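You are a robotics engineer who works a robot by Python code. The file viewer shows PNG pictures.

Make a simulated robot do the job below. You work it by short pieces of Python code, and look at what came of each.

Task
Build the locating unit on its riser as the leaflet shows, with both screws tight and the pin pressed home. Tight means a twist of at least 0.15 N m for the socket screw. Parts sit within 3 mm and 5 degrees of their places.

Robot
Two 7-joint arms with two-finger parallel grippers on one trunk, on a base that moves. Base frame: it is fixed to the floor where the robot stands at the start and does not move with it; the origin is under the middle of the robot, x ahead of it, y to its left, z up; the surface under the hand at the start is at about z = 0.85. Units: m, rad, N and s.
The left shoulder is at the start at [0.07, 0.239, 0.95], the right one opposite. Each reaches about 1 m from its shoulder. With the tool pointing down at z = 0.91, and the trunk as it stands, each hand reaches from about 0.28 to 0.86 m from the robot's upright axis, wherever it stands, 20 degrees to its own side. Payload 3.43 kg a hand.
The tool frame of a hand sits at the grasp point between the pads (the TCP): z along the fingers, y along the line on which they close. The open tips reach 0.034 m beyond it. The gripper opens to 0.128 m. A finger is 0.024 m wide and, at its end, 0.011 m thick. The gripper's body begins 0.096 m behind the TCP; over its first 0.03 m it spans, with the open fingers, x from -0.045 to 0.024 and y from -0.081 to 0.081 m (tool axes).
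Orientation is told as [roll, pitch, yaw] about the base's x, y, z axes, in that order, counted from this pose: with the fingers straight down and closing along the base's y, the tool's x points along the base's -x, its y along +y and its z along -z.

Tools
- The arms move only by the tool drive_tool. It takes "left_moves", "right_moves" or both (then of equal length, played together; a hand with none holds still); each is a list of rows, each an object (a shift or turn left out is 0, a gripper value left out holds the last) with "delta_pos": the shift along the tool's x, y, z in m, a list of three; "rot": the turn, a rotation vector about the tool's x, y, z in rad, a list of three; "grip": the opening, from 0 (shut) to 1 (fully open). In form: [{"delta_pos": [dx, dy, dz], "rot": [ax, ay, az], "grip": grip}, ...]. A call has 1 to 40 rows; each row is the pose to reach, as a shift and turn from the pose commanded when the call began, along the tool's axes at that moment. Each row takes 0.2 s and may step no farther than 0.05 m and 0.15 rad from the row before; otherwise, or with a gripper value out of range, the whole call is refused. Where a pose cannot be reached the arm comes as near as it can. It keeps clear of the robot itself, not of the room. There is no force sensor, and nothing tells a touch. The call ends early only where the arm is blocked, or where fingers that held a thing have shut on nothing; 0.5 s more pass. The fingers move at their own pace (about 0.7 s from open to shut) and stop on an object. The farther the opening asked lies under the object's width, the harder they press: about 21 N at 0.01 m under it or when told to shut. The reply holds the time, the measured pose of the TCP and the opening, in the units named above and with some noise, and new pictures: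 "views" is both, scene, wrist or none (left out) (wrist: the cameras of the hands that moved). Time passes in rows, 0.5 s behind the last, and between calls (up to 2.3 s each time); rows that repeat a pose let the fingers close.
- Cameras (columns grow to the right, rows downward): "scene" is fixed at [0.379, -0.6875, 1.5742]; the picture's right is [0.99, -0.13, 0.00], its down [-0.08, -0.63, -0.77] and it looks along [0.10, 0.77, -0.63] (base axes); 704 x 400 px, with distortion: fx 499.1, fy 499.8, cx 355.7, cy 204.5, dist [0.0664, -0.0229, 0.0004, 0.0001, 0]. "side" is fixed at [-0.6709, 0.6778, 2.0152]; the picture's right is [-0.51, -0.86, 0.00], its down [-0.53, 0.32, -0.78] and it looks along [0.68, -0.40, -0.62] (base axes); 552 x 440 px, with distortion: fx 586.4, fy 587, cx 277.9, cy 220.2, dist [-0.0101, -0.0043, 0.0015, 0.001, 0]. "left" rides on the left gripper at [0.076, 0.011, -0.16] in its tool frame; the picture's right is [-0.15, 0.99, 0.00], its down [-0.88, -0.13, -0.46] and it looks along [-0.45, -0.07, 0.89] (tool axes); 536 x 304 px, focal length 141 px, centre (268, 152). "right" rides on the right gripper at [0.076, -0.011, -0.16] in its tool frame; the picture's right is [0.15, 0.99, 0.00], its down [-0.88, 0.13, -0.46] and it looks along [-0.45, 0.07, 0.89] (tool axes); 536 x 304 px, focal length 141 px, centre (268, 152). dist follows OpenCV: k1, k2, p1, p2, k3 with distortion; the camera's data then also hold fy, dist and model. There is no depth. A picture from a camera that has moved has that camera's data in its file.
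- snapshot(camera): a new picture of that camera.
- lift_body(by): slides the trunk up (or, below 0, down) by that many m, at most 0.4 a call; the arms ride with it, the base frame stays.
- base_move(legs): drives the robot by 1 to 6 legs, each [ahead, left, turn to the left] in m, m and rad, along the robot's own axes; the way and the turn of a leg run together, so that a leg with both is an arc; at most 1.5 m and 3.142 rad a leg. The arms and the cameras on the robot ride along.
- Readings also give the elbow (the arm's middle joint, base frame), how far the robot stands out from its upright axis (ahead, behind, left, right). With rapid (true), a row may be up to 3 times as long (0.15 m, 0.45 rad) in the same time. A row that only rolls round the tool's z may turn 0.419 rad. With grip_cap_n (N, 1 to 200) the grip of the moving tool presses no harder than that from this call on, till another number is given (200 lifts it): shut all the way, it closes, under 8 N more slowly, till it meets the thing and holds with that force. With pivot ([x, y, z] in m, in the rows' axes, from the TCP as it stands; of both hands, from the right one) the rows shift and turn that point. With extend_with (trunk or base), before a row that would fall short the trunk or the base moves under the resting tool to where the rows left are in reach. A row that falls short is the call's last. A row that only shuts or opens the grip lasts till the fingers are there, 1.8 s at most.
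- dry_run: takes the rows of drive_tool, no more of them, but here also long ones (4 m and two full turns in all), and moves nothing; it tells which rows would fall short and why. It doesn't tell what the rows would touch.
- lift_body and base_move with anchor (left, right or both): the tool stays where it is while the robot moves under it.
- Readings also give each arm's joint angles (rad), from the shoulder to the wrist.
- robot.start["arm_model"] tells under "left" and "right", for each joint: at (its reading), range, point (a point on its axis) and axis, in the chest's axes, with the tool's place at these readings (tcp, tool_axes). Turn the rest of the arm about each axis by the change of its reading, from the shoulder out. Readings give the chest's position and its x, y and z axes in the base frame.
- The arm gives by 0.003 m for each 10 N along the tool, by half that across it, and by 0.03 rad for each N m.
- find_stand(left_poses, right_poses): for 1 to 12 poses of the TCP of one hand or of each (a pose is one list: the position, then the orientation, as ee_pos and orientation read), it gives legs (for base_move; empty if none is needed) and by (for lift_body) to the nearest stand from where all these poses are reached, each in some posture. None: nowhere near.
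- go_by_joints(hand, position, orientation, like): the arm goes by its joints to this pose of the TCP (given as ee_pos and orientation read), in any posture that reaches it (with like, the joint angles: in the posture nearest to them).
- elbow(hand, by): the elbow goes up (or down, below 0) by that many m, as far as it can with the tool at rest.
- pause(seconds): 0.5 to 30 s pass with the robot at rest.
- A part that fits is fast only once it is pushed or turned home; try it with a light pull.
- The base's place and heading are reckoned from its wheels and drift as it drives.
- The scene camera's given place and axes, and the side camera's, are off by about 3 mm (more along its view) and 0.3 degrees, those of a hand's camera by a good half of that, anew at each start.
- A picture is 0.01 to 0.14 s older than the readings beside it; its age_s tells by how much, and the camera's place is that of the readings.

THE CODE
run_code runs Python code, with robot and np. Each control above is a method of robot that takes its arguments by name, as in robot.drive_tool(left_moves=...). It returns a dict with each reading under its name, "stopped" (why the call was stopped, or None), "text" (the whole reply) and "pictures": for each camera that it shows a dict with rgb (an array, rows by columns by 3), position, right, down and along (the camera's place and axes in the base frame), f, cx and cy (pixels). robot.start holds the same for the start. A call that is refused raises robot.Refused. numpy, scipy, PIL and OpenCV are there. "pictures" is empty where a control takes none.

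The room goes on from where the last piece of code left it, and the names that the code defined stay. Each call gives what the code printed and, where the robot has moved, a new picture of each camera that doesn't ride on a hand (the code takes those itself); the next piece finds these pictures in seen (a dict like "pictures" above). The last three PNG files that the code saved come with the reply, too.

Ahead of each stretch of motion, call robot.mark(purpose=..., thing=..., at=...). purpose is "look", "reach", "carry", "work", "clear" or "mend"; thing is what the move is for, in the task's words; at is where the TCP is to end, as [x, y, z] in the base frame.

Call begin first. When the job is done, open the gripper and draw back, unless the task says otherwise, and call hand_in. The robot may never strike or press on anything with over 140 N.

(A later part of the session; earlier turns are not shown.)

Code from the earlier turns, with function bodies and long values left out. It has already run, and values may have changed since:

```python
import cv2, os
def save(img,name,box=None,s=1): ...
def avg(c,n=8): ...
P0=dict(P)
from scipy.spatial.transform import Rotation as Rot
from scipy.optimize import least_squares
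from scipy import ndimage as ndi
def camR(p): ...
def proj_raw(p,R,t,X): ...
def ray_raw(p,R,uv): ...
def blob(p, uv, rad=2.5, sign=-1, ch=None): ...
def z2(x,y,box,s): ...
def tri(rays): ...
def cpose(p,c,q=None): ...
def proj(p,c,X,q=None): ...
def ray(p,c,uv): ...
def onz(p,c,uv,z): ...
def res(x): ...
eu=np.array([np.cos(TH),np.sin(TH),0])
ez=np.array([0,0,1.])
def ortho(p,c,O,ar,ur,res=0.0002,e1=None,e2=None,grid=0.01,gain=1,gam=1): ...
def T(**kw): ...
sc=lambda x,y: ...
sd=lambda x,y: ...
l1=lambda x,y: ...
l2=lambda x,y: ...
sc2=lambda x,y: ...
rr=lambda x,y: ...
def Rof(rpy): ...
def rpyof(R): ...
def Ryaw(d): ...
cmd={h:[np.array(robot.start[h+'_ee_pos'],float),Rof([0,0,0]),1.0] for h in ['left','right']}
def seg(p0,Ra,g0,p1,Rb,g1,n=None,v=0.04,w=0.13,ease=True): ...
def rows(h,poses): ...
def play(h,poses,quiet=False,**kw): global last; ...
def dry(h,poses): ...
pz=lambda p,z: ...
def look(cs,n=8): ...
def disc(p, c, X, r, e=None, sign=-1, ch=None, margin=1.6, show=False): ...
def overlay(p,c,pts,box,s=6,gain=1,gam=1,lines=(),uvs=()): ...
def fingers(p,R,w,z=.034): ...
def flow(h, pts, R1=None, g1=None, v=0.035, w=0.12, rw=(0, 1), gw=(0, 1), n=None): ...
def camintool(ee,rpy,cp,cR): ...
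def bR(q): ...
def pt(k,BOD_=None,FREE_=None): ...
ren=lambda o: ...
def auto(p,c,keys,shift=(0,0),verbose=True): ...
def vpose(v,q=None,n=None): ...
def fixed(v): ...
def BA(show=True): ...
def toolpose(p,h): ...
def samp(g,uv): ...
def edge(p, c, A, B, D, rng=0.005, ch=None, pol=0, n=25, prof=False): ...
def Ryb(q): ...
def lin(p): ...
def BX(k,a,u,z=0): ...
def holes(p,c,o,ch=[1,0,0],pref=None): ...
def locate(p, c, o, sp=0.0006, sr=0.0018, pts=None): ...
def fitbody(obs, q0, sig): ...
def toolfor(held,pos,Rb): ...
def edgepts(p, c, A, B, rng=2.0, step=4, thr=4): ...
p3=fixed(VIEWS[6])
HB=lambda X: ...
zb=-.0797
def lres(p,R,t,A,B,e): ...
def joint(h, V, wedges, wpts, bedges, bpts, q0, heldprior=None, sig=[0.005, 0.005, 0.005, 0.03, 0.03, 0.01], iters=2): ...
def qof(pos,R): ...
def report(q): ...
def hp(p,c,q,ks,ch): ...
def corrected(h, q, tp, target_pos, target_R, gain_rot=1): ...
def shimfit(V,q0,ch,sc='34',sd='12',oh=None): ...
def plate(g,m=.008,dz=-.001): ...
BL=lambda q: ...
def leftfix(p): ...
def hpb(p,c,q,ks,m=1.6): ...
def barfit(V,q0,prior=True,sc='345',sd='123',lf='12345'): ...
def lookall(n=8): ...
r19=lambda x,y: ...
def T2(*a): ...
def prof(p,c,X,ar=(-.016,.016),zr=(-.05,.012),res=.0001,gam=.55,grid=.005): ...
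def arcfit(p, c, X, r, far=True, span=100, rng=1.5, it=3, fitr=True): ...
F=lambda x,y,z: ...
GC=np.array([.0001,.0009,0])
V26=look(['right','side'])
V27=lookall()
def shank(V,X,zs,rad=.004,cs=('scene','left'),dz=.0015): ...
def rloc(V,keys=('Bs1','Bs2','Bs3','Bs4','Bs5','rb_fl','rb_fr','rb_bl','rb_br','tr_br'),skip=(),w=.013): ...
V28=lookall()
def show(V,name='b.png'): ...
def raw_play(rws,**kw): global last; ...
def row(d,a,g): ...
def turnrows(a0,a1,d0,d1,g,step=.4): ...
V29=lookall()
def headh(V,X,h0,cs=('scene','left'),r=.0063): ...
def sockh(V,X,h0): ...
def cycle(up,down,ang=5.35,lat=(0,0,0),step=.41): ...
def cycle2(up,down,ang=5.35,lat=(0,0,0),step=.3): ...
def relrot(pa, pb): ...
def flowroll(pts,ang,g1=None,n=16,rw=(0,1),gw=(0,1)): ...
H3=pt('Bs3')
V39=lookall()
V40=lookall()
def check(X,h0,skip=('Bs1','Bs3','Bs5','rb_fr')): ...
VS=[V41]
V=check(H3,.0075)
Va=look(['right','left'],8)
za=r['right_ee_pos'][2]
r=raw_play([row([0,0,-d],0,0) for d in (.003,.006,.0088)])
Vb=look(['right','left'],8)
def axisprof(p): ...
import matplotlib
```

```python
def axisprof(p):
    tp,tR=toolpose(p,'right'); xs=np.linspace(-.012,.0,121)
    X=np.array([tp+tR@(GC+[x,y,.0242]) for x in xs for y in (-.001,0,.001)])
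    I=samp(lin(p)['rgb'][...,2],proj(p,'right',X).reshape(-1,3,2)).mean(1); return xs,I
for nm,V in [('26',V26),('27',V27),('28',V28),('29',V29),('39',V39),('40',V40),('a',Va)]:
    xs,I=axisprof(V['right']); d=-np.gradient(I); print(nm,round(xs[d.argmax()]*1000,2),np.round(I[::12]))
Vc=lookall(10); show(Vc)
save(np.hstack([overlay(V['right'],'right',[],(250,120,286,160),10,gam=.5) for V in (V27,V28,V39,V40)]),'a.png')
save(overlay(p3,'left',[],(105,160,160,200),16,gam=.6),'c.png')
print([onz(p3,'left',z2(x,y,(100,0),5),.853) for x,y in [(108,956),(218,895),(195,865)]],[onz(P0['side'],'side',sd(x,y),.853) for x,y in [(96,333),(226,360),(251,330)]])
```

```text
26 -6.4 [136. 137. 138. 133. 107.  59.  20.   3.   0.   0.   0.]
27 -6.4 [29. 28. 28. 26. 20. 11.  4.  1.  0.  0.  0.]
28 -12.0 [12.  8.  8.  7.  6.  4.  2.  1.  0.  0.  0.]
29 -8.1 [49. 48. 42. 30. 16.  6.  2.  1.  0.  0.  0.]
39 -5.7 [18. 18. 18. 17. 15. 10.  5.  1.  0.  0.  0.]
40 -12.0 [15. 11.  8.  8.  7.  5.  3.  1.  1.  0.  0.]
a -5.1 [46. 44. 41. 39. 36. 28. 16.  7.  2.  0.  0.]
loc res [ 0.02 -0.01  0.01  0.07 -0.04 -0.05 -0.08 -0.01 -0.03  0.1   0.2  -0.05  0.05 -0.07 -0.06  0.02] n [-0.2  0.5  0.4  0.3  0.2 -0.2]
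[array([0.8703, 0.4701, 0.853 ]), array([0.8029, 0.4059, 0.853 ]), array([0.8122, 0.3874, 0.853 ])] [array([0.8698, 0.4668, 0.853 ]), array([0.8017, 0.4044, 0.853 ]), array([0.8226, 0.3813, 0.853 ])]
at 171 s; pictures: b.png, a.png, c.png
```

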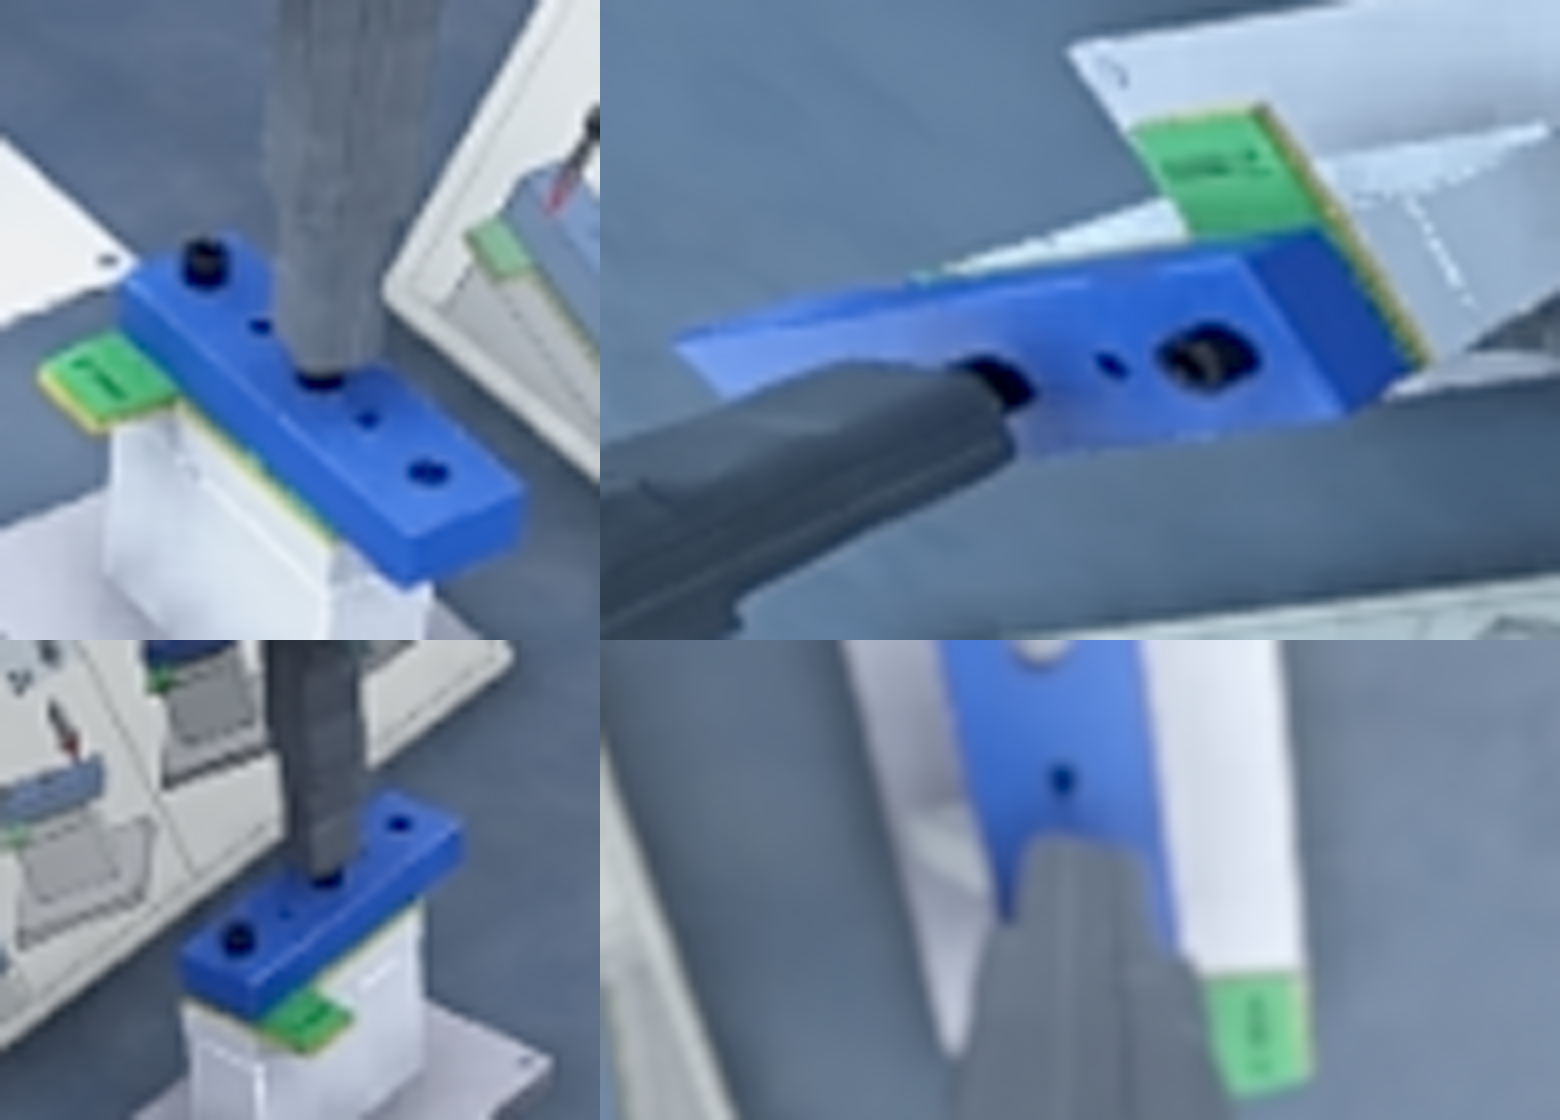

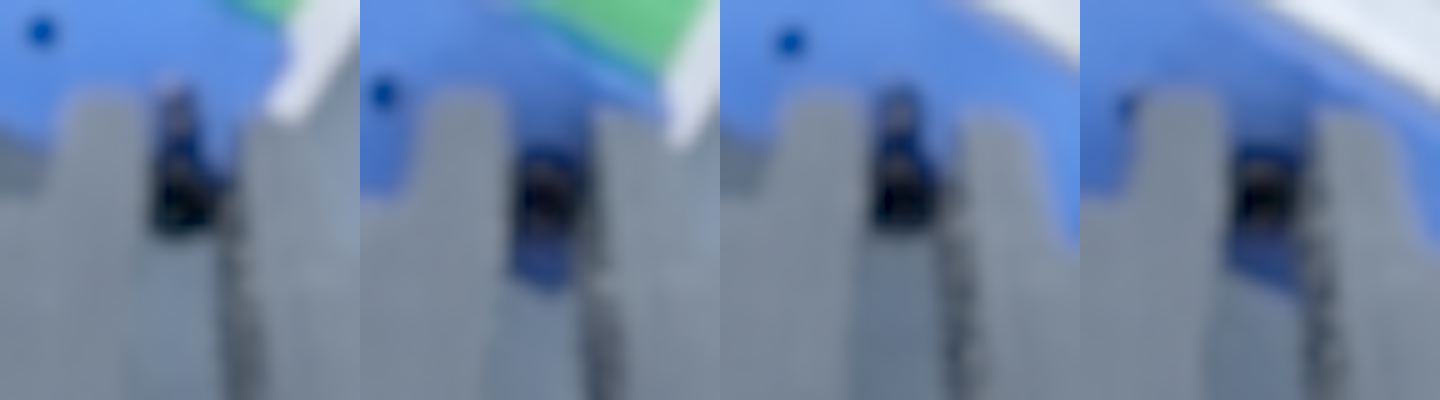

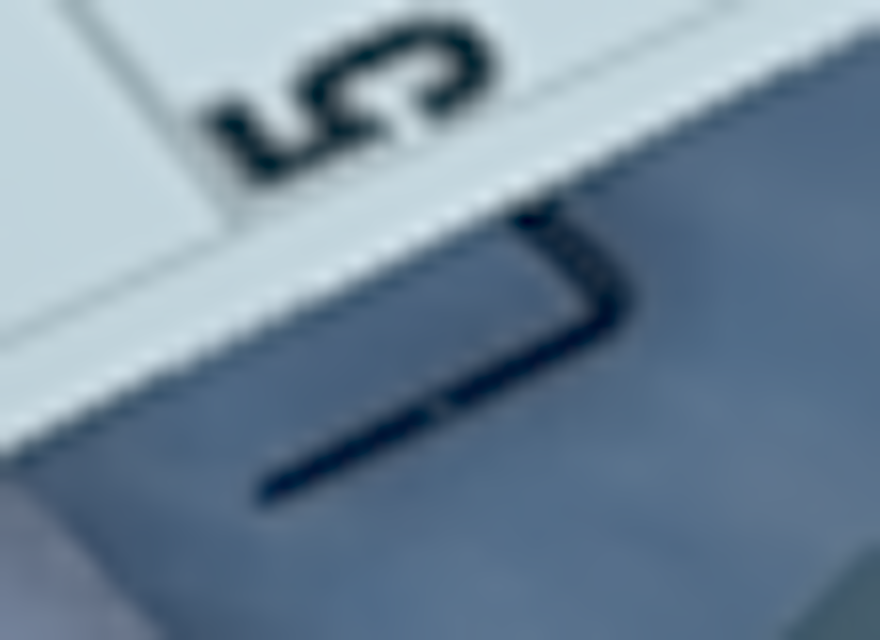

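```python
robot.mark(purpose='work',thing='second socket screw',at=[.5999,.0795,.9988])
d=cmd['right'][1].T@(np.array([.5999,.0795,.999])-cmd['right'][0])
r=raw_play([row([0,0,0],0,.19),row(d*.35,-.14,.19),row(d*.7,-.28,.19),row(d,-.3,.17),row(d,-.2,.15)])
TA=look(['right','left'],10)
r=raw_play([row([0,0,0],0,0),row([0,0,0],.05,0),row([0,0,0],.1,0)])
TB=look(['right','left'],10)
def relyaw(pa,pb,ang):
    # warp a by the commanded roll about the tool axis (bench plane), then measure what is left over
    tp,tR=toolpose(pa,'right'); Q=Rot.from_rotvec(tR[:,2]*ang).as_matrix()
    pn=dict(pa); pn.pop('_lin',None); Rn=Q@camR(pa); pn['right'],pn['down'],pn['along']=Rn.T; pn['position']=tp+Q@(pa['position']-tp)
    ys,xs=np.mgrid[0:304,0:536]; R,t=cpose(pn,'right'); D=np.stack([(xs+.5-268)/140.7,(ys+.5-152)/140.7,np.ones(xs.shape)],-1)@R.T
    X=t+D*((.851-t[2])/D[...,2])[...,None]; uv=proj(pa,'right',X.reshape(-1,3)).reshape(304,536,2).astype(np.float32)
    ga=cv2.remap(pa['rgb'].mean(2).astype(np.float32),uv[...,0],uv[...,1],cv2.INTER_CUBIC); gb=pb['rgb'].mean(2)
    return pn,ga,gb
def edgepose(p,segs):
    v=dict(c='right',p=p,n=np.zeros(6))
    for it in range(3):
        pp=fixed(v); E=[(A,B,edgepts(pp,'right',A,B,rng=2 if it==0 else 1.2,step=5)) for A,B in segs]
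        f=lambda n:np.concatenate([lres(p,*vpose(v,None,n),A,B,e)/.1 for A,B,e in E]+[n[:3]/.003,n[3:]/.001])
        s=least_squares(f,v['n'],loss='cauchy',x_scale=.001); v['n']=s.x
    tp,tR=toolpose(fixed(v),'right'); return tp,rpyof(tR),np.median(np.abs(s.fun))*.1
BS=lambda a,u:BX('Bs',a,u)
SEG=[(BX('H',.06,.0557,zb),BX('H',.11,.0557,zb)),(BX('H',.06,-.0544,zb),BX('H',.11,-.0542,zb)),(BX('H',.1161,-.05,zb),BX('H',.116,-.03,zb)),(BX('H',.1159,.035,zb),BX('H',.1157,.05,zb)),(BS(.075,.018),BS(.106,.018)),(BS(.075,-.018),BS(.106,-.018)),tuple(plate('sp')[i] for i in (0,3))]
print(edgepose(TA['right'],SEG)); print(edgepose(TB['right'],SEG))
save(np.vstack([overlay(T['right'],'right',[],(0,0,536,200),2.6,lines=SEG) for T in (TA,TB)]),'a.png')
```

```text
cmd [0.5999 0.0795 0.999 ] ee [0.6, 0.08, 0.9995] [0.01, 0.003, 1.874] yaw lag 0.0030 w 0.0181 q [2.379, -0.082, -2.161, 1.145, -0.572, 1.48, 2.182] t 172.8
cmd [0.5999 0.0795 0.999 ] ee [0.6004, 0.08, 0.9995] [0.004, 0.007, 1.776] yaw lag 0.0050 w 0.0124 q [2.391, -0.089, -2.182, 1.148, -0.557, 1.466, 2.269] t 174.0
(array([0.599 , 0.0807, 0.9995]), array([0.0028, 0.0014, 1.8725]), np.float64(0.0800132213403289))
(array([0.5996, 0.0812, 0.9996]), array([-0.0017,  0.0084,  1.7756]), np.float64(0.05913082794289548))
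at 174 s; pictures: scene, side, a.png
```

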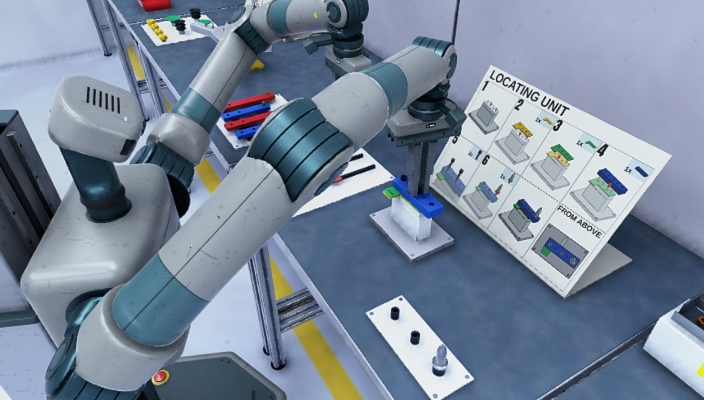

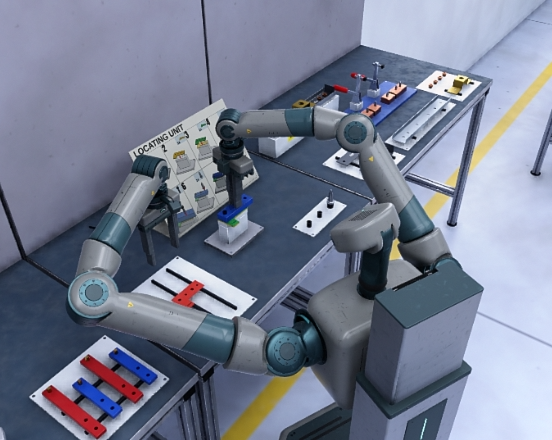

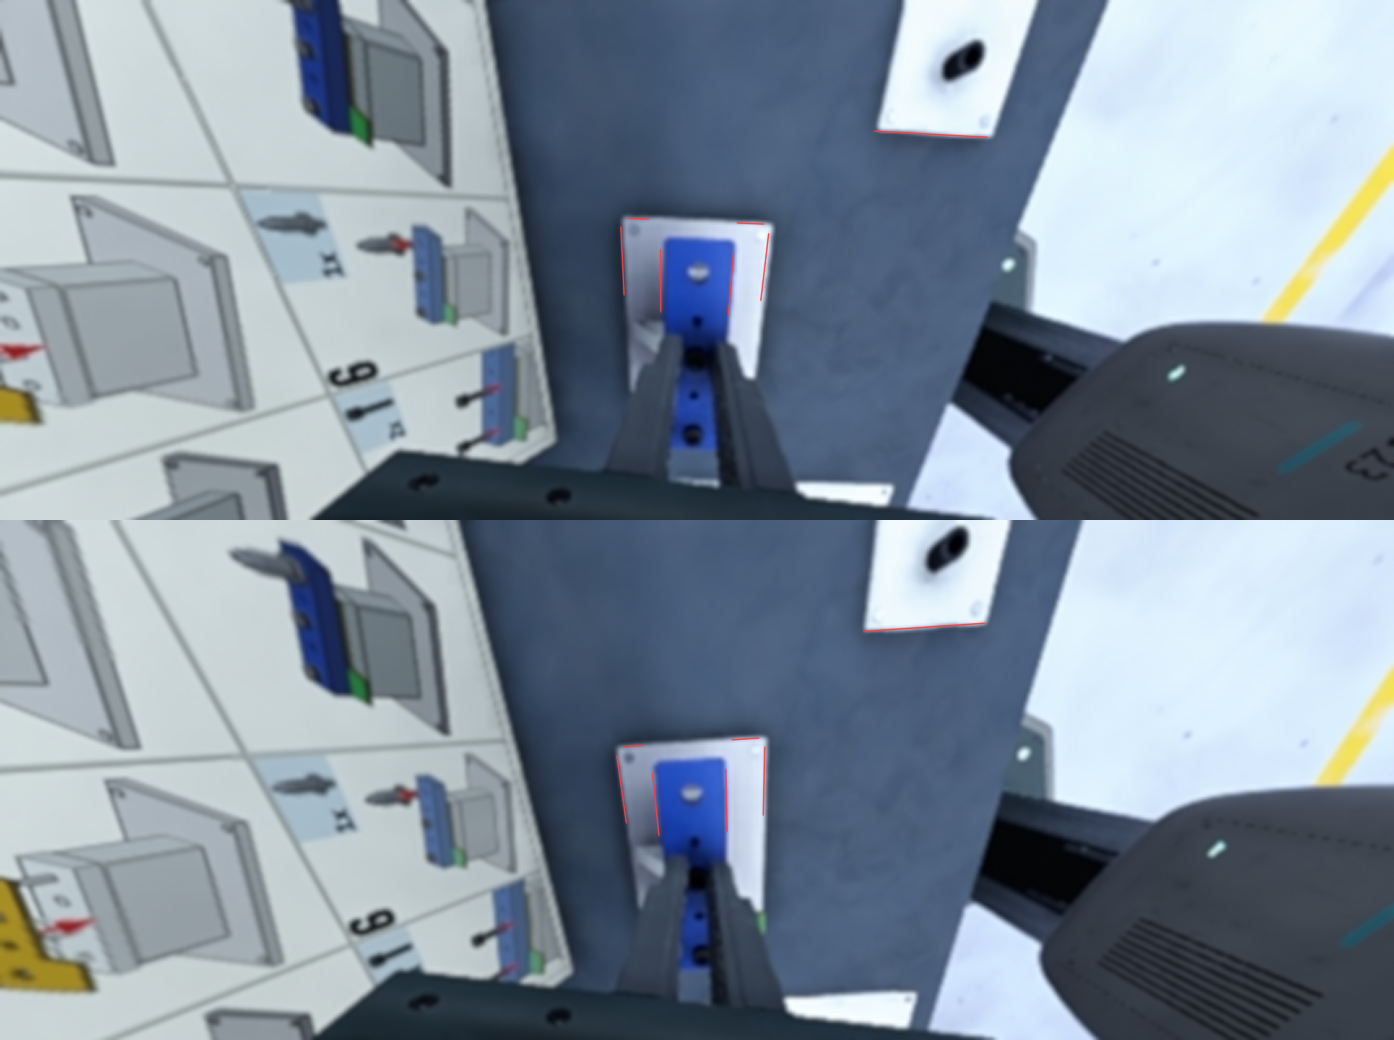

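```python
def fingershift(pa,pb):
    pa=leftfix(pa);pb=leftfix(pb)
    tp,tR=toolpose(TB['right'],'right'); X=tp+tR@np.array([0,-.006,.005]); uv=proj(pa,'left',X)[0]
    ga=pa['rgb'].mean(2);gb=pb['rgb'].mean(2); out=[]
    G=np.array([tp+tR@np.array([x,-.0055,z]) for x in np.linspace(-.010,.002,14) for z in np.linspace(-.02,.02,60)])
    Ia=samp(ga,proj(pa,'left',G)); hp_=lambda I:(I.reshape(14,60)-ndi.gaussian_filter1d(I.reshape(14,60),4,axis=1)).ravel()
    best=max(((np.corrcoef(hp_(Ia),hp_(samp(gb,proj(pb,'left',G+dz*ez+du*eu))))[0,1],dz,du) for dz in np.arange(-.004,.008,.0001) for du in np.arange(-.001,.0011,.00025)))
    return np.round([best[0],best[1]*1000,best[2]*1000],2)
r=raw_play([row([0,0,-.0015],0,0),row([0,0,-.003],0,0)])
TC=look(['right','left'],10); print(edgepose(TC['right'],SEG),fingershift(TB['left'],TC['left']))
```

```text
cmd [0.5999 0.0795 1.002 ] ee [0.6005, 0.0801, 0.9995] [0.006, 0.007, 1.775] yaw lag 0.0040 w 0.0123 q [2.391, -0.089, -2.182, 1.147, -0.555, 1.47, 2.269] t 174.6
loc res [ 0.02 -0.02 -0.02  0.05 -0.   -0.01  0.03 -0.04 -0.03  0.14  0.05 -0.1  -0.05 -0.08  0.02  0.07] n [-0.2  0.   0.1 -0.   0.2  0. ]
loc res [-0.01 -0.04  0.05  0.06 -0.01 -0.   -0.05 -0.03 -0.01  0.17  0.05 -0.09  0.01 -0.11 -0.02  0.06] n [-0.1  0.2  0.2  0.3  0.  -0.1]
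(array([0.5997, 0.0812, 0.9996]), array([-0.0006,  0.009 ,  1.7725]), np.float64(0.07313636383293731)) [ 0.66 -0.    0.25]
at 175 s; pictures: scene, side
```

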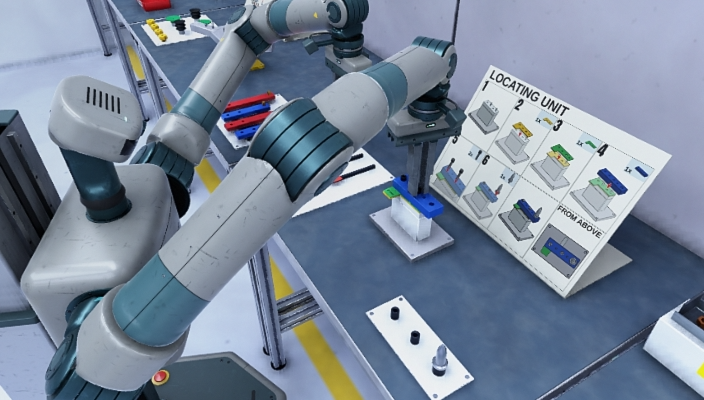

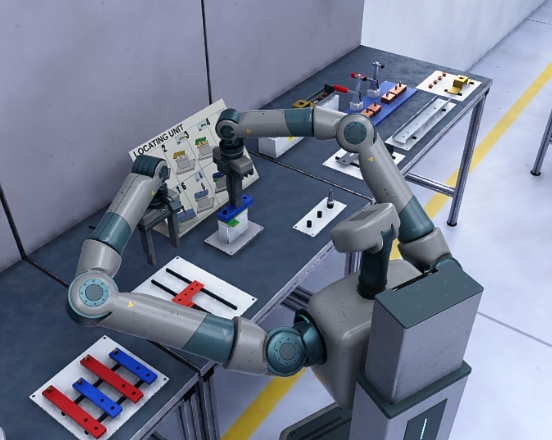

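```python
for d in (.002,.0015):
    r=raw_play([row([0,0,-d/2],0,0),row([0,0,-d],0,0)])
    TD=look(['right','left'],10); e=edgepose(TD['right'],SEG); print(e,fingershift(TB['left'],TD['left']),r['chest position'],r['chest axes'][0],r['trunk travel left (down, up)'])
    if r['stopped'] or e[0][2]>1.0004: break
```

```text
cmd [0.5999 0.0795 1.004 ] ee [0.6004, 0.0797, 1.0005] [0.008, 0.002, 1.775] yaw lag 0.0040 w 0.0125 q [2.391, -0.087, -2.178, 1.143, -0.553, 1.473, 2.267] t 175.4
loc res [ 0.02 -0.02 -0.02  0.05 -0.   -0.01  0.03 -0.04 -0.03  0.14  0.05 -0.1  -0.05 -0.08  0.02  0.07] n [-0.2  0.   0.1 -0.   0.2  0. ]
loc res [-0.01 -0.    0.04  0.01 -0.01  0.01 -0.01 -0.01 -0.    0.1   0.02 -0.08 -0.   -0.09 -0.02  0.07] n [-0.2  0.   0.1  0.3  0.1 -0. ]
(array([0.5999, 0.0809, 1.0012]), array([0.0016, 0.0024, 1.7723]), np.float64(0.06716112076547508)) [ 0.46 -3.4   1.  ] [0.0051, 0.0032, 0.9479] [1.0, 0.0, -0.0045] [-0.429, 0.511]
at 175 s; pictures: scene, side
```

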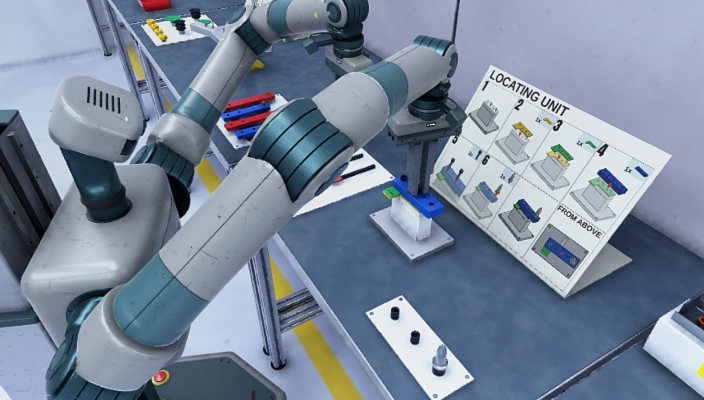

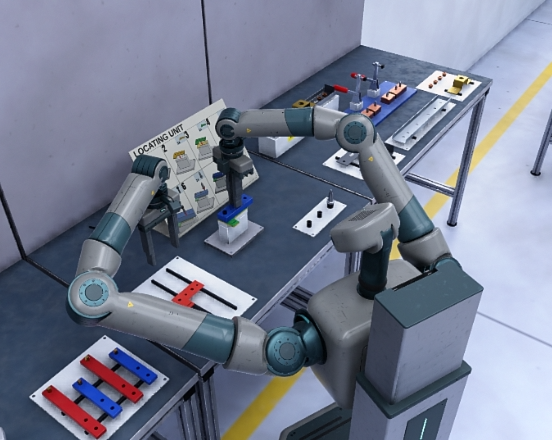

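```python
def rd(r): print('ee',r['right_ee_pos'],r['right_orientation'],'w',r['right_grip_width'],'q',r['right_joint angles'],'chest',r['chest position'],r['chest axes'][2],r['trunk travel left (down, up)'])
rd(last)
r=robot.pause(seconds=1.0); rd(r); print(r['stopped'])
TE=look(['right','left'],10); print(edgepose(TE['right'],SEG))
save(np.vstack([overlay(V['left'],'left',[],(40,125,160,175),7,gam=.6) for V in (TB,TD,TE)]),'a.png')
```

```text
ee [0.6004, 0.0797, 1.0005] [0.008, 0.002, 1.775] w 0.0125 q [2.391, -0.087, -2.178, 1.143, -0.553, 1.473, 2.267] chest [0.0051, 0.0032, 0.9479] [0.0045, 0.0019, 1.0] [-0.429, 0.511]
ee [0.6004, 0.0797, 1.0007] [0.008, 0.001, 1.775] w 0.0121 q [2.391, -0.087, -2.178, 1.143, -0.552, 1.473, 2.267] chest [0.005, 0.0032, 0.9479] [0.0044, 0.0019, 1.0] [-0.429, 0.511]
None
(array([0.5999, 0.0809, 1.0015]), array([0.001 , 0.0014, 1.7714]), np.float64(0.08776349710262384))
at 176 s; pictures: scene, side, a.png
```

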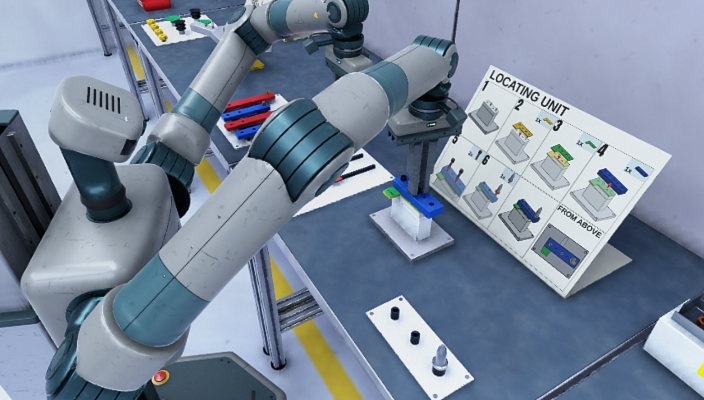

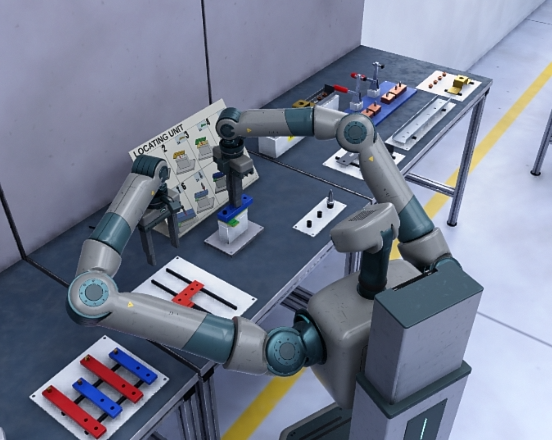

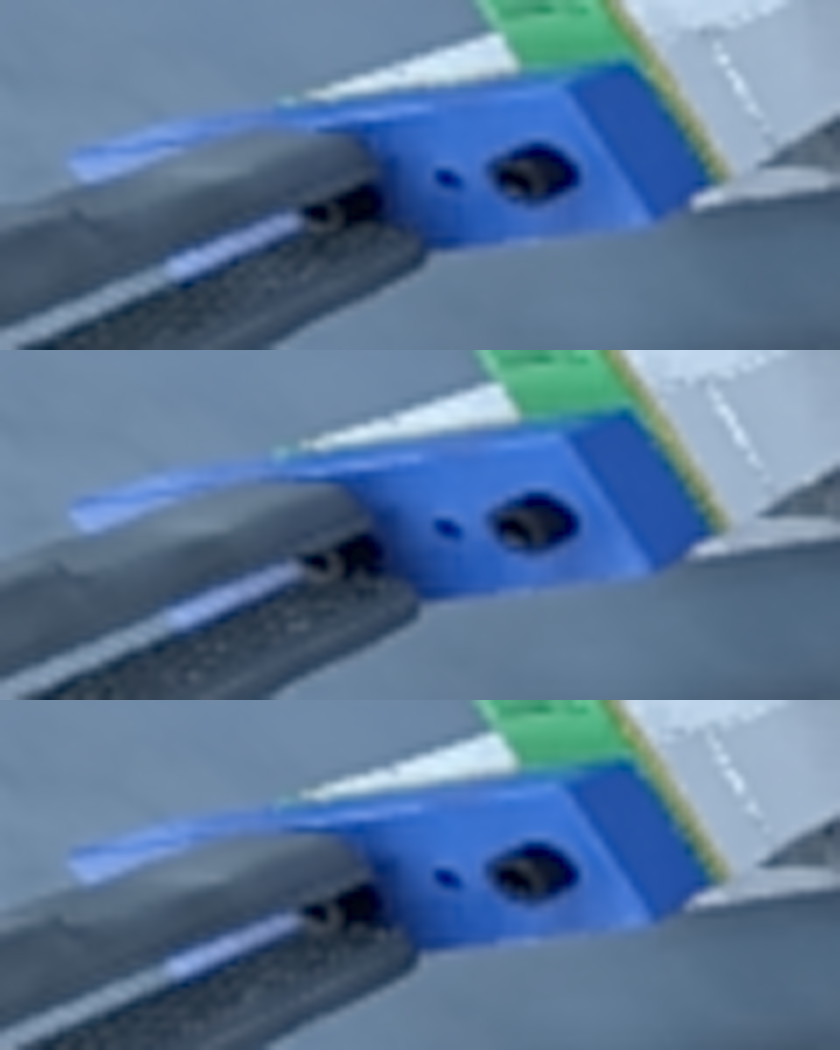

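```python
r=raw_play([row([0,0,d],0,0) for d in (.003,.006,.008)]); rd(r)
TF=look(['right'],10); print(edgepose(TF['right'],SEG))
```

```text
cmd [0.5999 0.0795 0.996 ] ee [0.6002, 0.0796, 1.0007] [-0.001, -0.004, 1.774] yaw lag 0.0030 w 0.0121 q [2.391, -0.082, -2.178, 1.15, -0.555, 1.463, 2.269] t 177.3
ee [0.6002, 0.0796, 1.0007] [-0.001, -0.004, 1.774] w 0.0121 q [2.391, -0.082, -2.178, 1.15, -0.555, 1.463, 2.269] chest [0.003, 0.0018, 0.9472] [0.0032, 0.0021, 1.0] [-0.429, 0.511]
(array([0.5997, 0.0809, 1.0023]), array([-0.0047, -0.0015,  1.7708]), np.float64(0.05423827259382167))
at 177 s; pictures: scene, side
```

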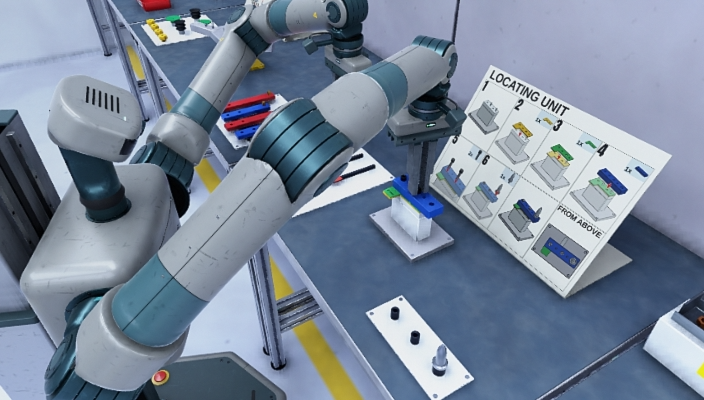

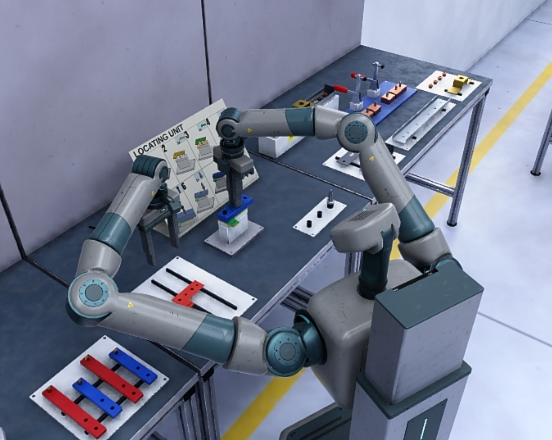

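```python
for i in range(3):
    r=raw_play([row([0,0,d],0,0) for d in (.0015,.003)]); rd(r)
    TG=look(['right'],10); print(edgepose(TG['right'],SEG))
    if r['stopped'] or r['right_ee_pos'][2]<1.0: break
```

```text
cmd [0.5999 0.0795 0.993 ] ee [0.6001, 0.0795, 1.0006] [-0.002, -0.004, 1.774] yaw lag 0.0030 w 0.0121 q [2.391, -0.082, -2.178, 1.15, -0.557, 1.461, 2.271] t 178.0
ee [0.6001, 0.0795, 1.0006] [-0.002, -0.004, 1.774] w 0.0121 q [2.391, -0.082, -2.178, 1.15, -0.557, 1.461, 2.271] chest [0.0027, 0.0018, 0.9484] [0.0026, 0.002, 1.0] [-0.429, 0.511]
(array([0.5998, 0.0806, 1.0022]), array([-0.0062, -0.0042,  1.7692]), np.float64(0.06940232217057583))
cmd [0.5999 0.0795 0.99  ] ee [0.6001, 0.0795, 1.0006] [-0.004, -0.005, 1.772] yaw lag 0.0010 w 0.0121 q [2.391, -0.082, -2.178, 1.15, -0.557, 1.459, 2.271] t 178.5
ee [0.6001, 0.0795, 1.0006] [-0.004, -0.005, 1.772] w 0.0121 q [2.391, -0.082, -2.178, 1.15, -0.557, 1.459, 2.271] chest [0.0024, 0.0017, 0.9484] [0.0022, 0.0019, 1.0] [-0.429, 0.511]
(array([0.5998, 0.0805, 1.0022]), array([-0.0064, -0.0048,  1.7693]), np.float64(0.05852836174355968))
cmd [0.5999 0.0795 0.987 ] ee [0.6, 0.0795, 1.0004] [-0.008, -0.006, 1.773] yaw lag 0.0020 w 0.0121 q [2.389, -0.082, -2.178, 1.152, -0.56, 1.456, 2.272] t 179.3
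ee [0.6, 0.0795, 1.0004] [-0.008, -0.006, 1.773] w 0.0121 q [2.389, -0.082, -2.178, 1.152, -0.56, 1.456, 2.272] chest [0.0013, 0.0015, 0.9486] [0.0015, 0.0017, 1.0] [-0.429, 0.511]
(array([0.5997, 0.0806, 1.0016]), array([-0.0114, -0.0044,  1.7688]), np.float64(0.08798200715291937))
at 179 s; pictures: scene, side
```

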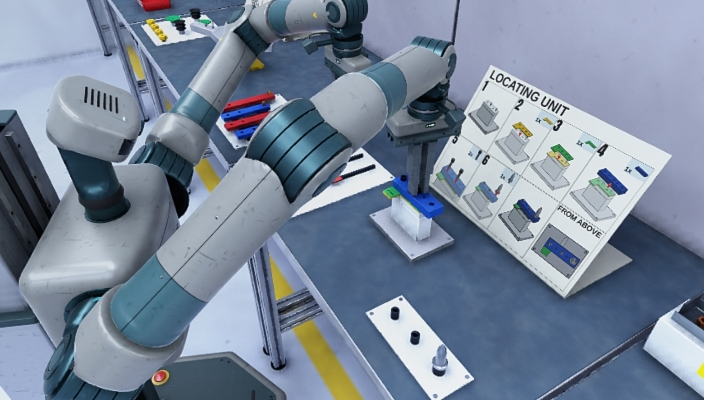

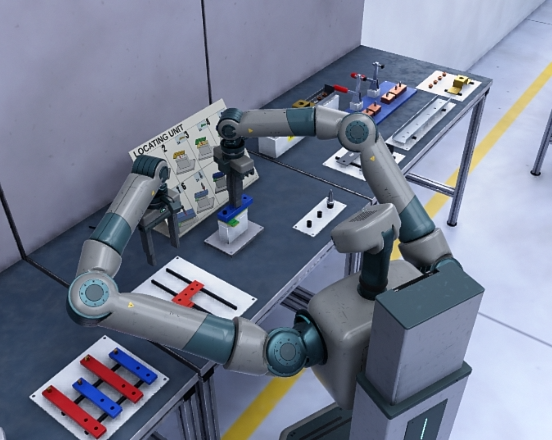

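```python
for a in (.008,.012):
    r=raw_play([row([0,0,0],a,0)]); rd(r)
```

```text
cmd [0.5999 0.0795 0.987 ] ee [0.6, 0.0795, 1.0003] [-0.005, -0.004, 1.765] yaw lag 0.0020 w 0.0121 q [2.389, -0.082, -2.18, 1.15, -0.559, 1.457, 2.276] t 179.7
ee [0.6, 0.0795, 1.0003] [-0.005, -0.004, 1.765] w 0.0121 q [2.389, -0.082, -2.18, 1.15, -0.559, 1.457, 2.276] chest [0.0012, 0.0016, 0.9486] [0.0014, 0.0018, 1.0] [-0.429, 0.511]
cmd [0.5999 0.0795 0.987 ] ee [0.6, 0.0795, 1.0003] [-0.005, -0.004, 1.757] yaw lag 0.0060 w 0.0121 q [2.391, -0.082, -2.182, 1.152, -0.555, 1.456, 2.285] t 180.2
ee [0.6, 0.0795, 1.0003] [-0.005, -0.004, 1.757] w 0.0121 q [2.391, -0.082, -2.182, 1.152, -0.555, 1.456, 2.285] chest [0.0017, 0.0017, 0.9485] [0.0019, 0.0019, 1.0] [-0.429, 0.511]
at 180 s; pictures: scene, side
```

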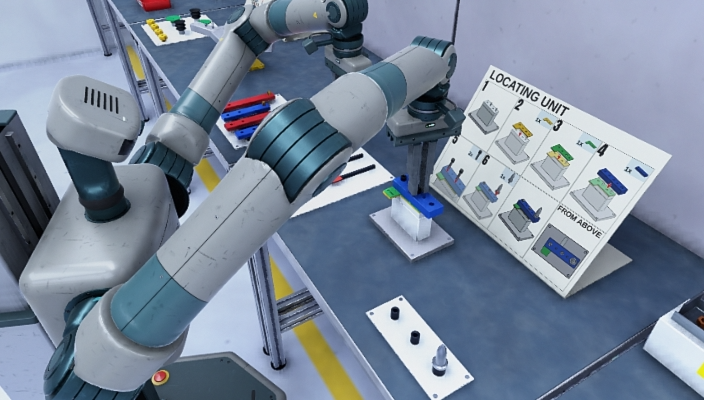

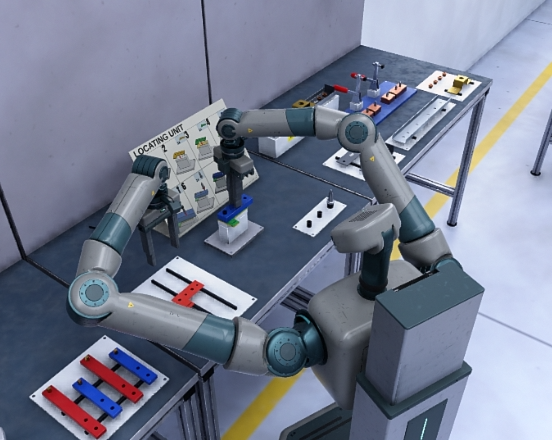

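```python
for a in (.06,.25):
    r=raw_play([row([0,0,0],a/2,0),row([0,0,0],a,0)]); rd(r)
    if r['stopped'] or r['right_ee_pos'][2]<.9992: break
```

```text
cmd [0.5999 0.0795 0.987 ] ee [0.6001, 0.0794, 1.0003] [-0.005, -0.001, 1.695] yaw lag 0.0040 w 0.0121 q [2.398, -0.089, -2.194, 1.15, -0.543, 1.454, 2.34] t 180.9
ee [0.6001, 0.0794, 1.0003] [-0.005, -0.001, 1.695] w 0.0121 q [2.398, -0.089, -2.194, 1.15, -0.543, 1.454, 2.34] chest [0.0016, 0.0015, 0.9485] [0.0018, 0.0017, 1.0] [-0.429, 0.511]
cmd [0.5999 0.0795 0.987 ] ee [0.6002, 0.079, 0.9988] [0.0, -0.004, 1.454] yaw lag 0.0130 w 0.012 q [2.417, -0.105, -2.244, 1.155, -0.494, 1.433, 2.55] t 181.7
ee [0.6002, 0.079, 0.9988] [0.0, -0.004, 1.454] w 0.012 q [2.417, -0.105, -2.244, 1.155, -0.494, 1.433, 2.55] chest [0.0021, 0.0013, 0.9491] [0.0022, 0.0016, 1.0] [-0.429, 0.511]
at 182 s; pictures: scene, side
```

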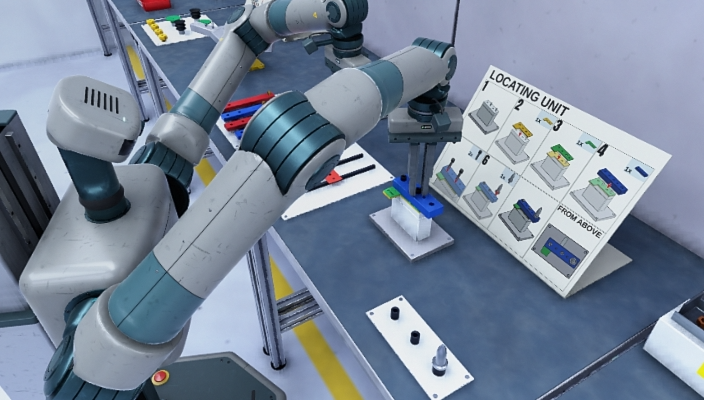

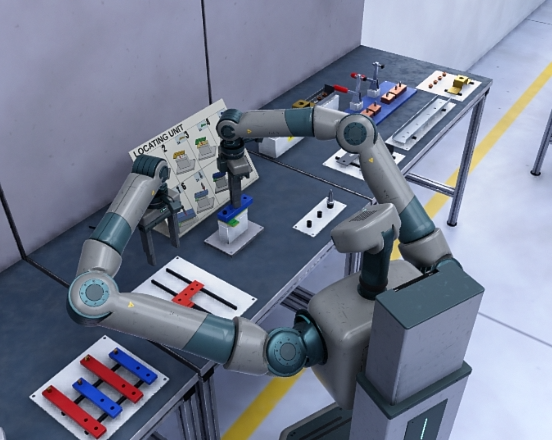

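```python
r=raw_play([row([0,0,-d],0,0) for d in (.006,.0116)]); rd(r)
e0=np.array(r['right_ee_pos']); Rn=cmd['right'][1]; c00=cmd['right'][0].copy()
for d in (.0022,.0018,.0012):
    r=raw_play([row([d,0,0],0,0)]); rd(r)
    mv=Rn.T@(np.array(r['right_ee_pos'])-e0)*1000; print('asked',Rn.T@(cmd['right'][0]-c00)*1000,'moved',mv)
    if r['stopped'] or mv[0]>.8: break
```

```text
cmd [0.5999 0.0795 0.9986] ee [0.6003, 0.0791, 0.9988] [0.003, -0.001, 1.445] yaw lag 0.0040 w 0.0121 q [2.421, -0.105, -2.244, 1.155, -0.49, 1.436, 2.559] t 182.5
ee [0.6003, 0.0791, 0.9988] [0.003, -0.001, 1.445] w 0.0121 q [2.421, -0.105, -2.244, 1.155, -0.49, 1.436, 2.559] chest [0.0045, 0.0023, 0.9486] [0.0038, 0.0019, 1.0] [-0.429, 0.511]
cmd [0.5996 0.0773 0.9986] ee [0.6003, 0.079, 0.9988] [0.002, -0.002, 1.441] yaw lag -0.0000 w 0.0121 q [2.423, -0.101, -2.246, 1.162, -0.489, 1.431, 2.562] t 182.9
ee [0.6003, 0.079, 0.9988] [0.002, -0.002, 1.441] w 0.0121 q [2.423, -0.101, -2.246, 1.162, -0.489, 1.431, 2.562] chest [0.0035, 0.0032, 0.9484] [0.0041, 0.0025, 1.0] [-0.429, 0.511]
asked [ 2.2 -0.   0. ] moved [ 0.0992 -0.0129  0.0001]
cmd [0.5994 0.0755 0.9986] ee [0.6003, 0.079, 0.9989] [0.002, -0.003, 1.441] yaw lag -0.0000 w 0.0121 q [2.424, -0.099, -2.246, 1.166, -0.489, 1.428, 2.564] t 183.3
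ee [0.6003, 0.079, 0.9989] [0.002, -0.003, 1.441] w 0.0121 q [2.424, -0.099, -2.246, 1.166, -0.489, 1.428, 2.564] chest [0.0035, 0.0034, 0.9484] [0.0042, 0.0027, 1.0] [-0.429, 0.511]
asked [ 4. -0. -0.] moved [ 0.0993 -0.0126 -0.0999]
cmd [0.5992 0.0743 0.9986] ee [0.6002, 0.0789, 0.9989] [0.001, -0.005, 1.443] yaw lag 0.0020 w 0.0121 q [2.426, -0.096, -2.246, 1.169, -0.489, 1.424, 2.564] t 183.6
ee [0.6002, 0.0789, 0.9989] [0.001, -0.005, 1.443] w 0.0121 q [2.426, -0.096, -2.246, 1.169, -0.489, 1.424, 2.564] chest [0.0036, 0.0037, 0.9484] [0.0042, 0.003, 1.0] [-0.429, 0.511]
asked [ 5.2 -0.  -0. ] moved [ 0.2114  0.0736 -0.0993]
at 184 s; pictures: scene, side
```

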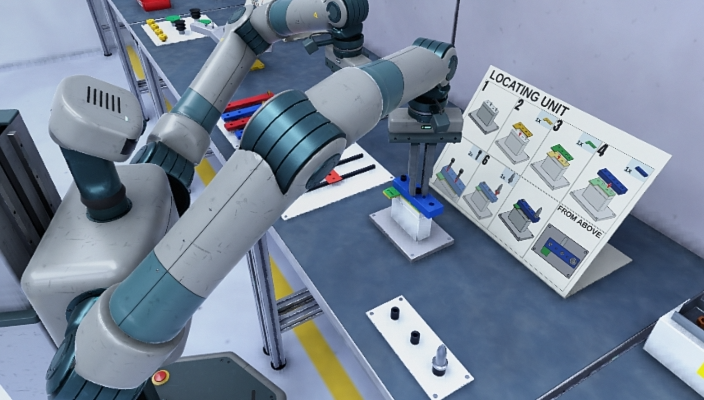

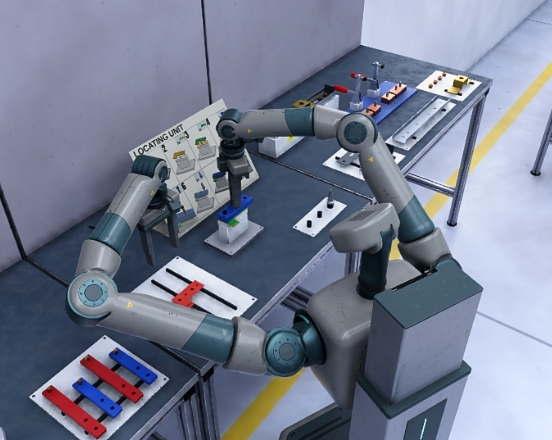

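```python
for d in (.0025,.0025,.0025):
    r=raw_play([row([d,0,0],0,0)]); rd(r)
    mv=Rn.T@(np.array(r['right_ee_pos'])-e0)*1000; print('asked',Rn.T@(cmd['right'][0]-c00)*1000,'moved',mv)
    if r['stopped'] or np.linalg.norm(mv)>1.0: break
```

```text
cmd [0.5989 0.0719 0.9986] ee [0.6001, 0.0786, 0.999] [-0.004, -0.014, 1.443] yaw lag 0.0020 w 0.0121 q [2.429, -0.087, -2.243, 1.183, -0.489, 1.412, 2.566] t 184.1
ee [0.6001, 0.0786, 0.999] [-0.004, -0.014, 1.443] w 0.0121 q [2.429, -0.087, -2.243, 1.183, -0.489, 1.412, 2.566] chest [0.0046, 0.0031, 0.948] [0.0048, 0.0039, 1.0] [-0.429, 0.511]
asked [ 7.7  0.  -0. ] moved [ 0.5221  0.1343 -0.1985]
cmd [0.5986 0.0694 0.9986] ee [0.5991, 0.074, 0.9997] [0.001, -0.012, 1.442] yaw lag 0.0010 w 0.0121 q [2.429, -0.08, -2.244, 1.187, -0.49, 1.417, 2.562] t 184.8
ee [0.5991, 0.074, 0.9997] [0.001, -0.012, 1.442] w 0.0121 q [2.429, -0.08, -2.244, 1.187, -0.49, 1.417, 2.562] chest [0.0055, 0.0035, 0.9491] [0.0042, 0.003, 1.0] [-0.429, 0.511]
asked [10.2  0.  -0. ] moved [ 5.2141  0.5331 -0.8882]
at 185 s; pictures: scene, side
```

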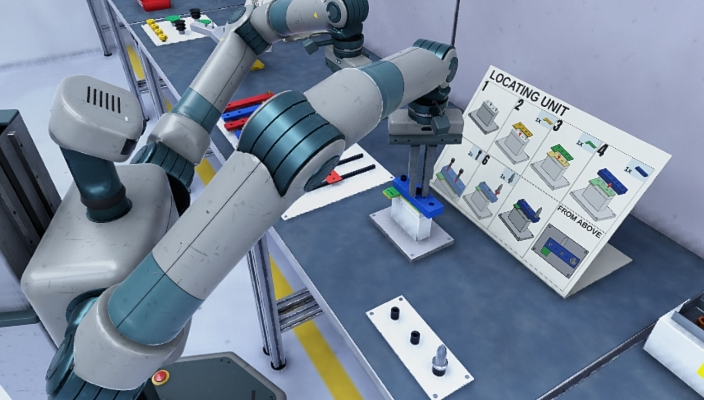

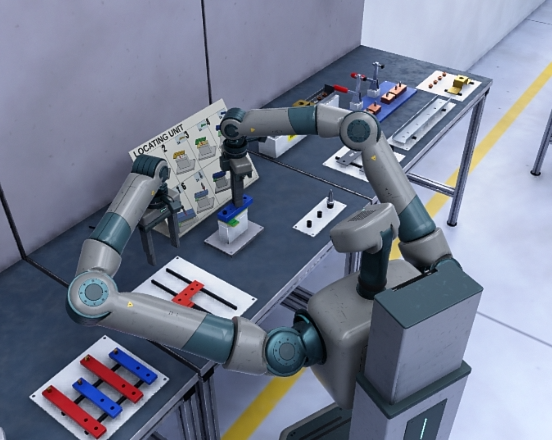

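```python
ctr=np.array([.6001,.0793,.9966]); d=cmd['right'][1].T@(ctr-cmd['right'][0]); dl=np.array([d[0],d[1],0])
r=raw_play([row(dl*.5+[0,0,-.001],0,0),row(dl*.5+[0,0,-.001],0,.17),row(dl*.8+[0,0,-.001],-.14,.17),row(dl+[0,0,-.001],-.28,.17),row(dl+[0,0,-.001],-.65,.17),row(dl+[0,0,-.001],-.93,.17),row(d,-.93,.15)]); rd(r)
r=raw_play([row([0,0,0],0,0)]+[row([0,0,0],a,0) for a in (.05,.15,.3,.45,.6,.68,.7)]); rd(r)
```

```text
cmd [0.6001 0.0793 0.9966] ee [0.6002, 0.0809, 0.9986] [0.005, -0.001, 2.372] yaw lag 0.0010 w 0.0189 q [2.328, -0.049, -2.054, 1.154, -0.681, 1.515, 1.747] t 187.0
ee [0.6002, 0.0809, 0.9986] [0.005, -0.001, 2.372] w 0.0189 q [2.328, -0.049, -2.054, 1.154, -0.681, 1.515, 1.747] chest [0.0033, 0.0009, 0.9507] [0.0036, 0.0018, 1.0] [-0.429, 0.511]
cmd [0.6001 0.0793 0.9966] ee [0.6004, 0.0813, 0.9986] [0.001, -0.006, 1.674] yaw lag 0.0030 w 0.0123 q [2.402, -0.091, -2.203, 1.157, -0.532, 1.447, 2.358] t 189.2
ee [0.6004, 0.0813, 0.9986] [0.001, -0.006, 1.674] w 0.0123 q [2.402, -0.091, -2.203, 1.157, -0.532, 1.447, 2.358] chest [0.0035, 0.0021, 0.9496] [0.0035, 0.0021, 1.0] [-0.429, 0.511]
at 189 s; pictures: scene, side
```

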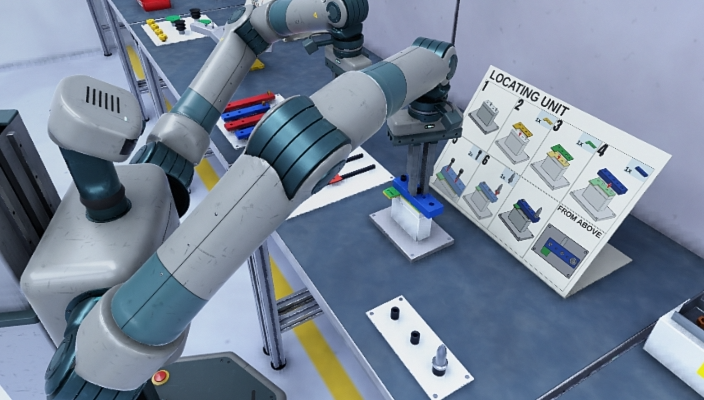

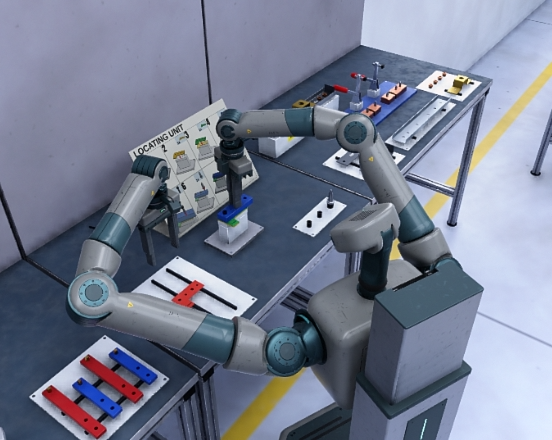

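```python
r=raw_play([row([0,0,-.001],.003,0),row([0,0,-.0032],.003,.19)]); rd(r)
V=check(H3,.0075); VS.append(V)
save(np.vstack([np.hstack([prof(V[c],c,H3,ar=(-.009,.009),zr=(.001,.014),res=.00004,gam=.55,grid=0) for V in VS[-3:]]) for c in ('left','scene')]+[np.hstack([ortho(V['right'],'right',H3+.0076*ez,(-.009,.009),(-.009,.009),res=.00004,gam=.4,grid=0) for V in VS[-3:]])]),'a.png')
```

```text
cmd [0.6001 0.0793 0.9998] ee [0.5992, 0.079, 1.0017] [0.006, 0.007, 1.673] yaw lag 0.0050 w 0.0245 q [2.402, -0.096, -2.204, 1.147, -0.532, 1.463, 2.356] t 190.0
ee [0.5992, 0.079, 1.0017] [0.006, 0.007, 1.673] w 0.0245 q [2.402, -0.096, -2.204, 1.147, -0.532, 1.463, 2.356] chest [0.0036, 0.0019, 0.9496] [0.0037, 0.0019, 1.0] [-0.429, 0.511]
['rb_br'] max res 0.03 tool-cmd [-0.57  1.16  0.17] tilt [-3.3 -8.3]
tips [-0.2044 -0.8316  1.4497]
socket (7.55, 0.06) [7.71, 6.81]
at 190 s; pictures: scene, side, a.png
```

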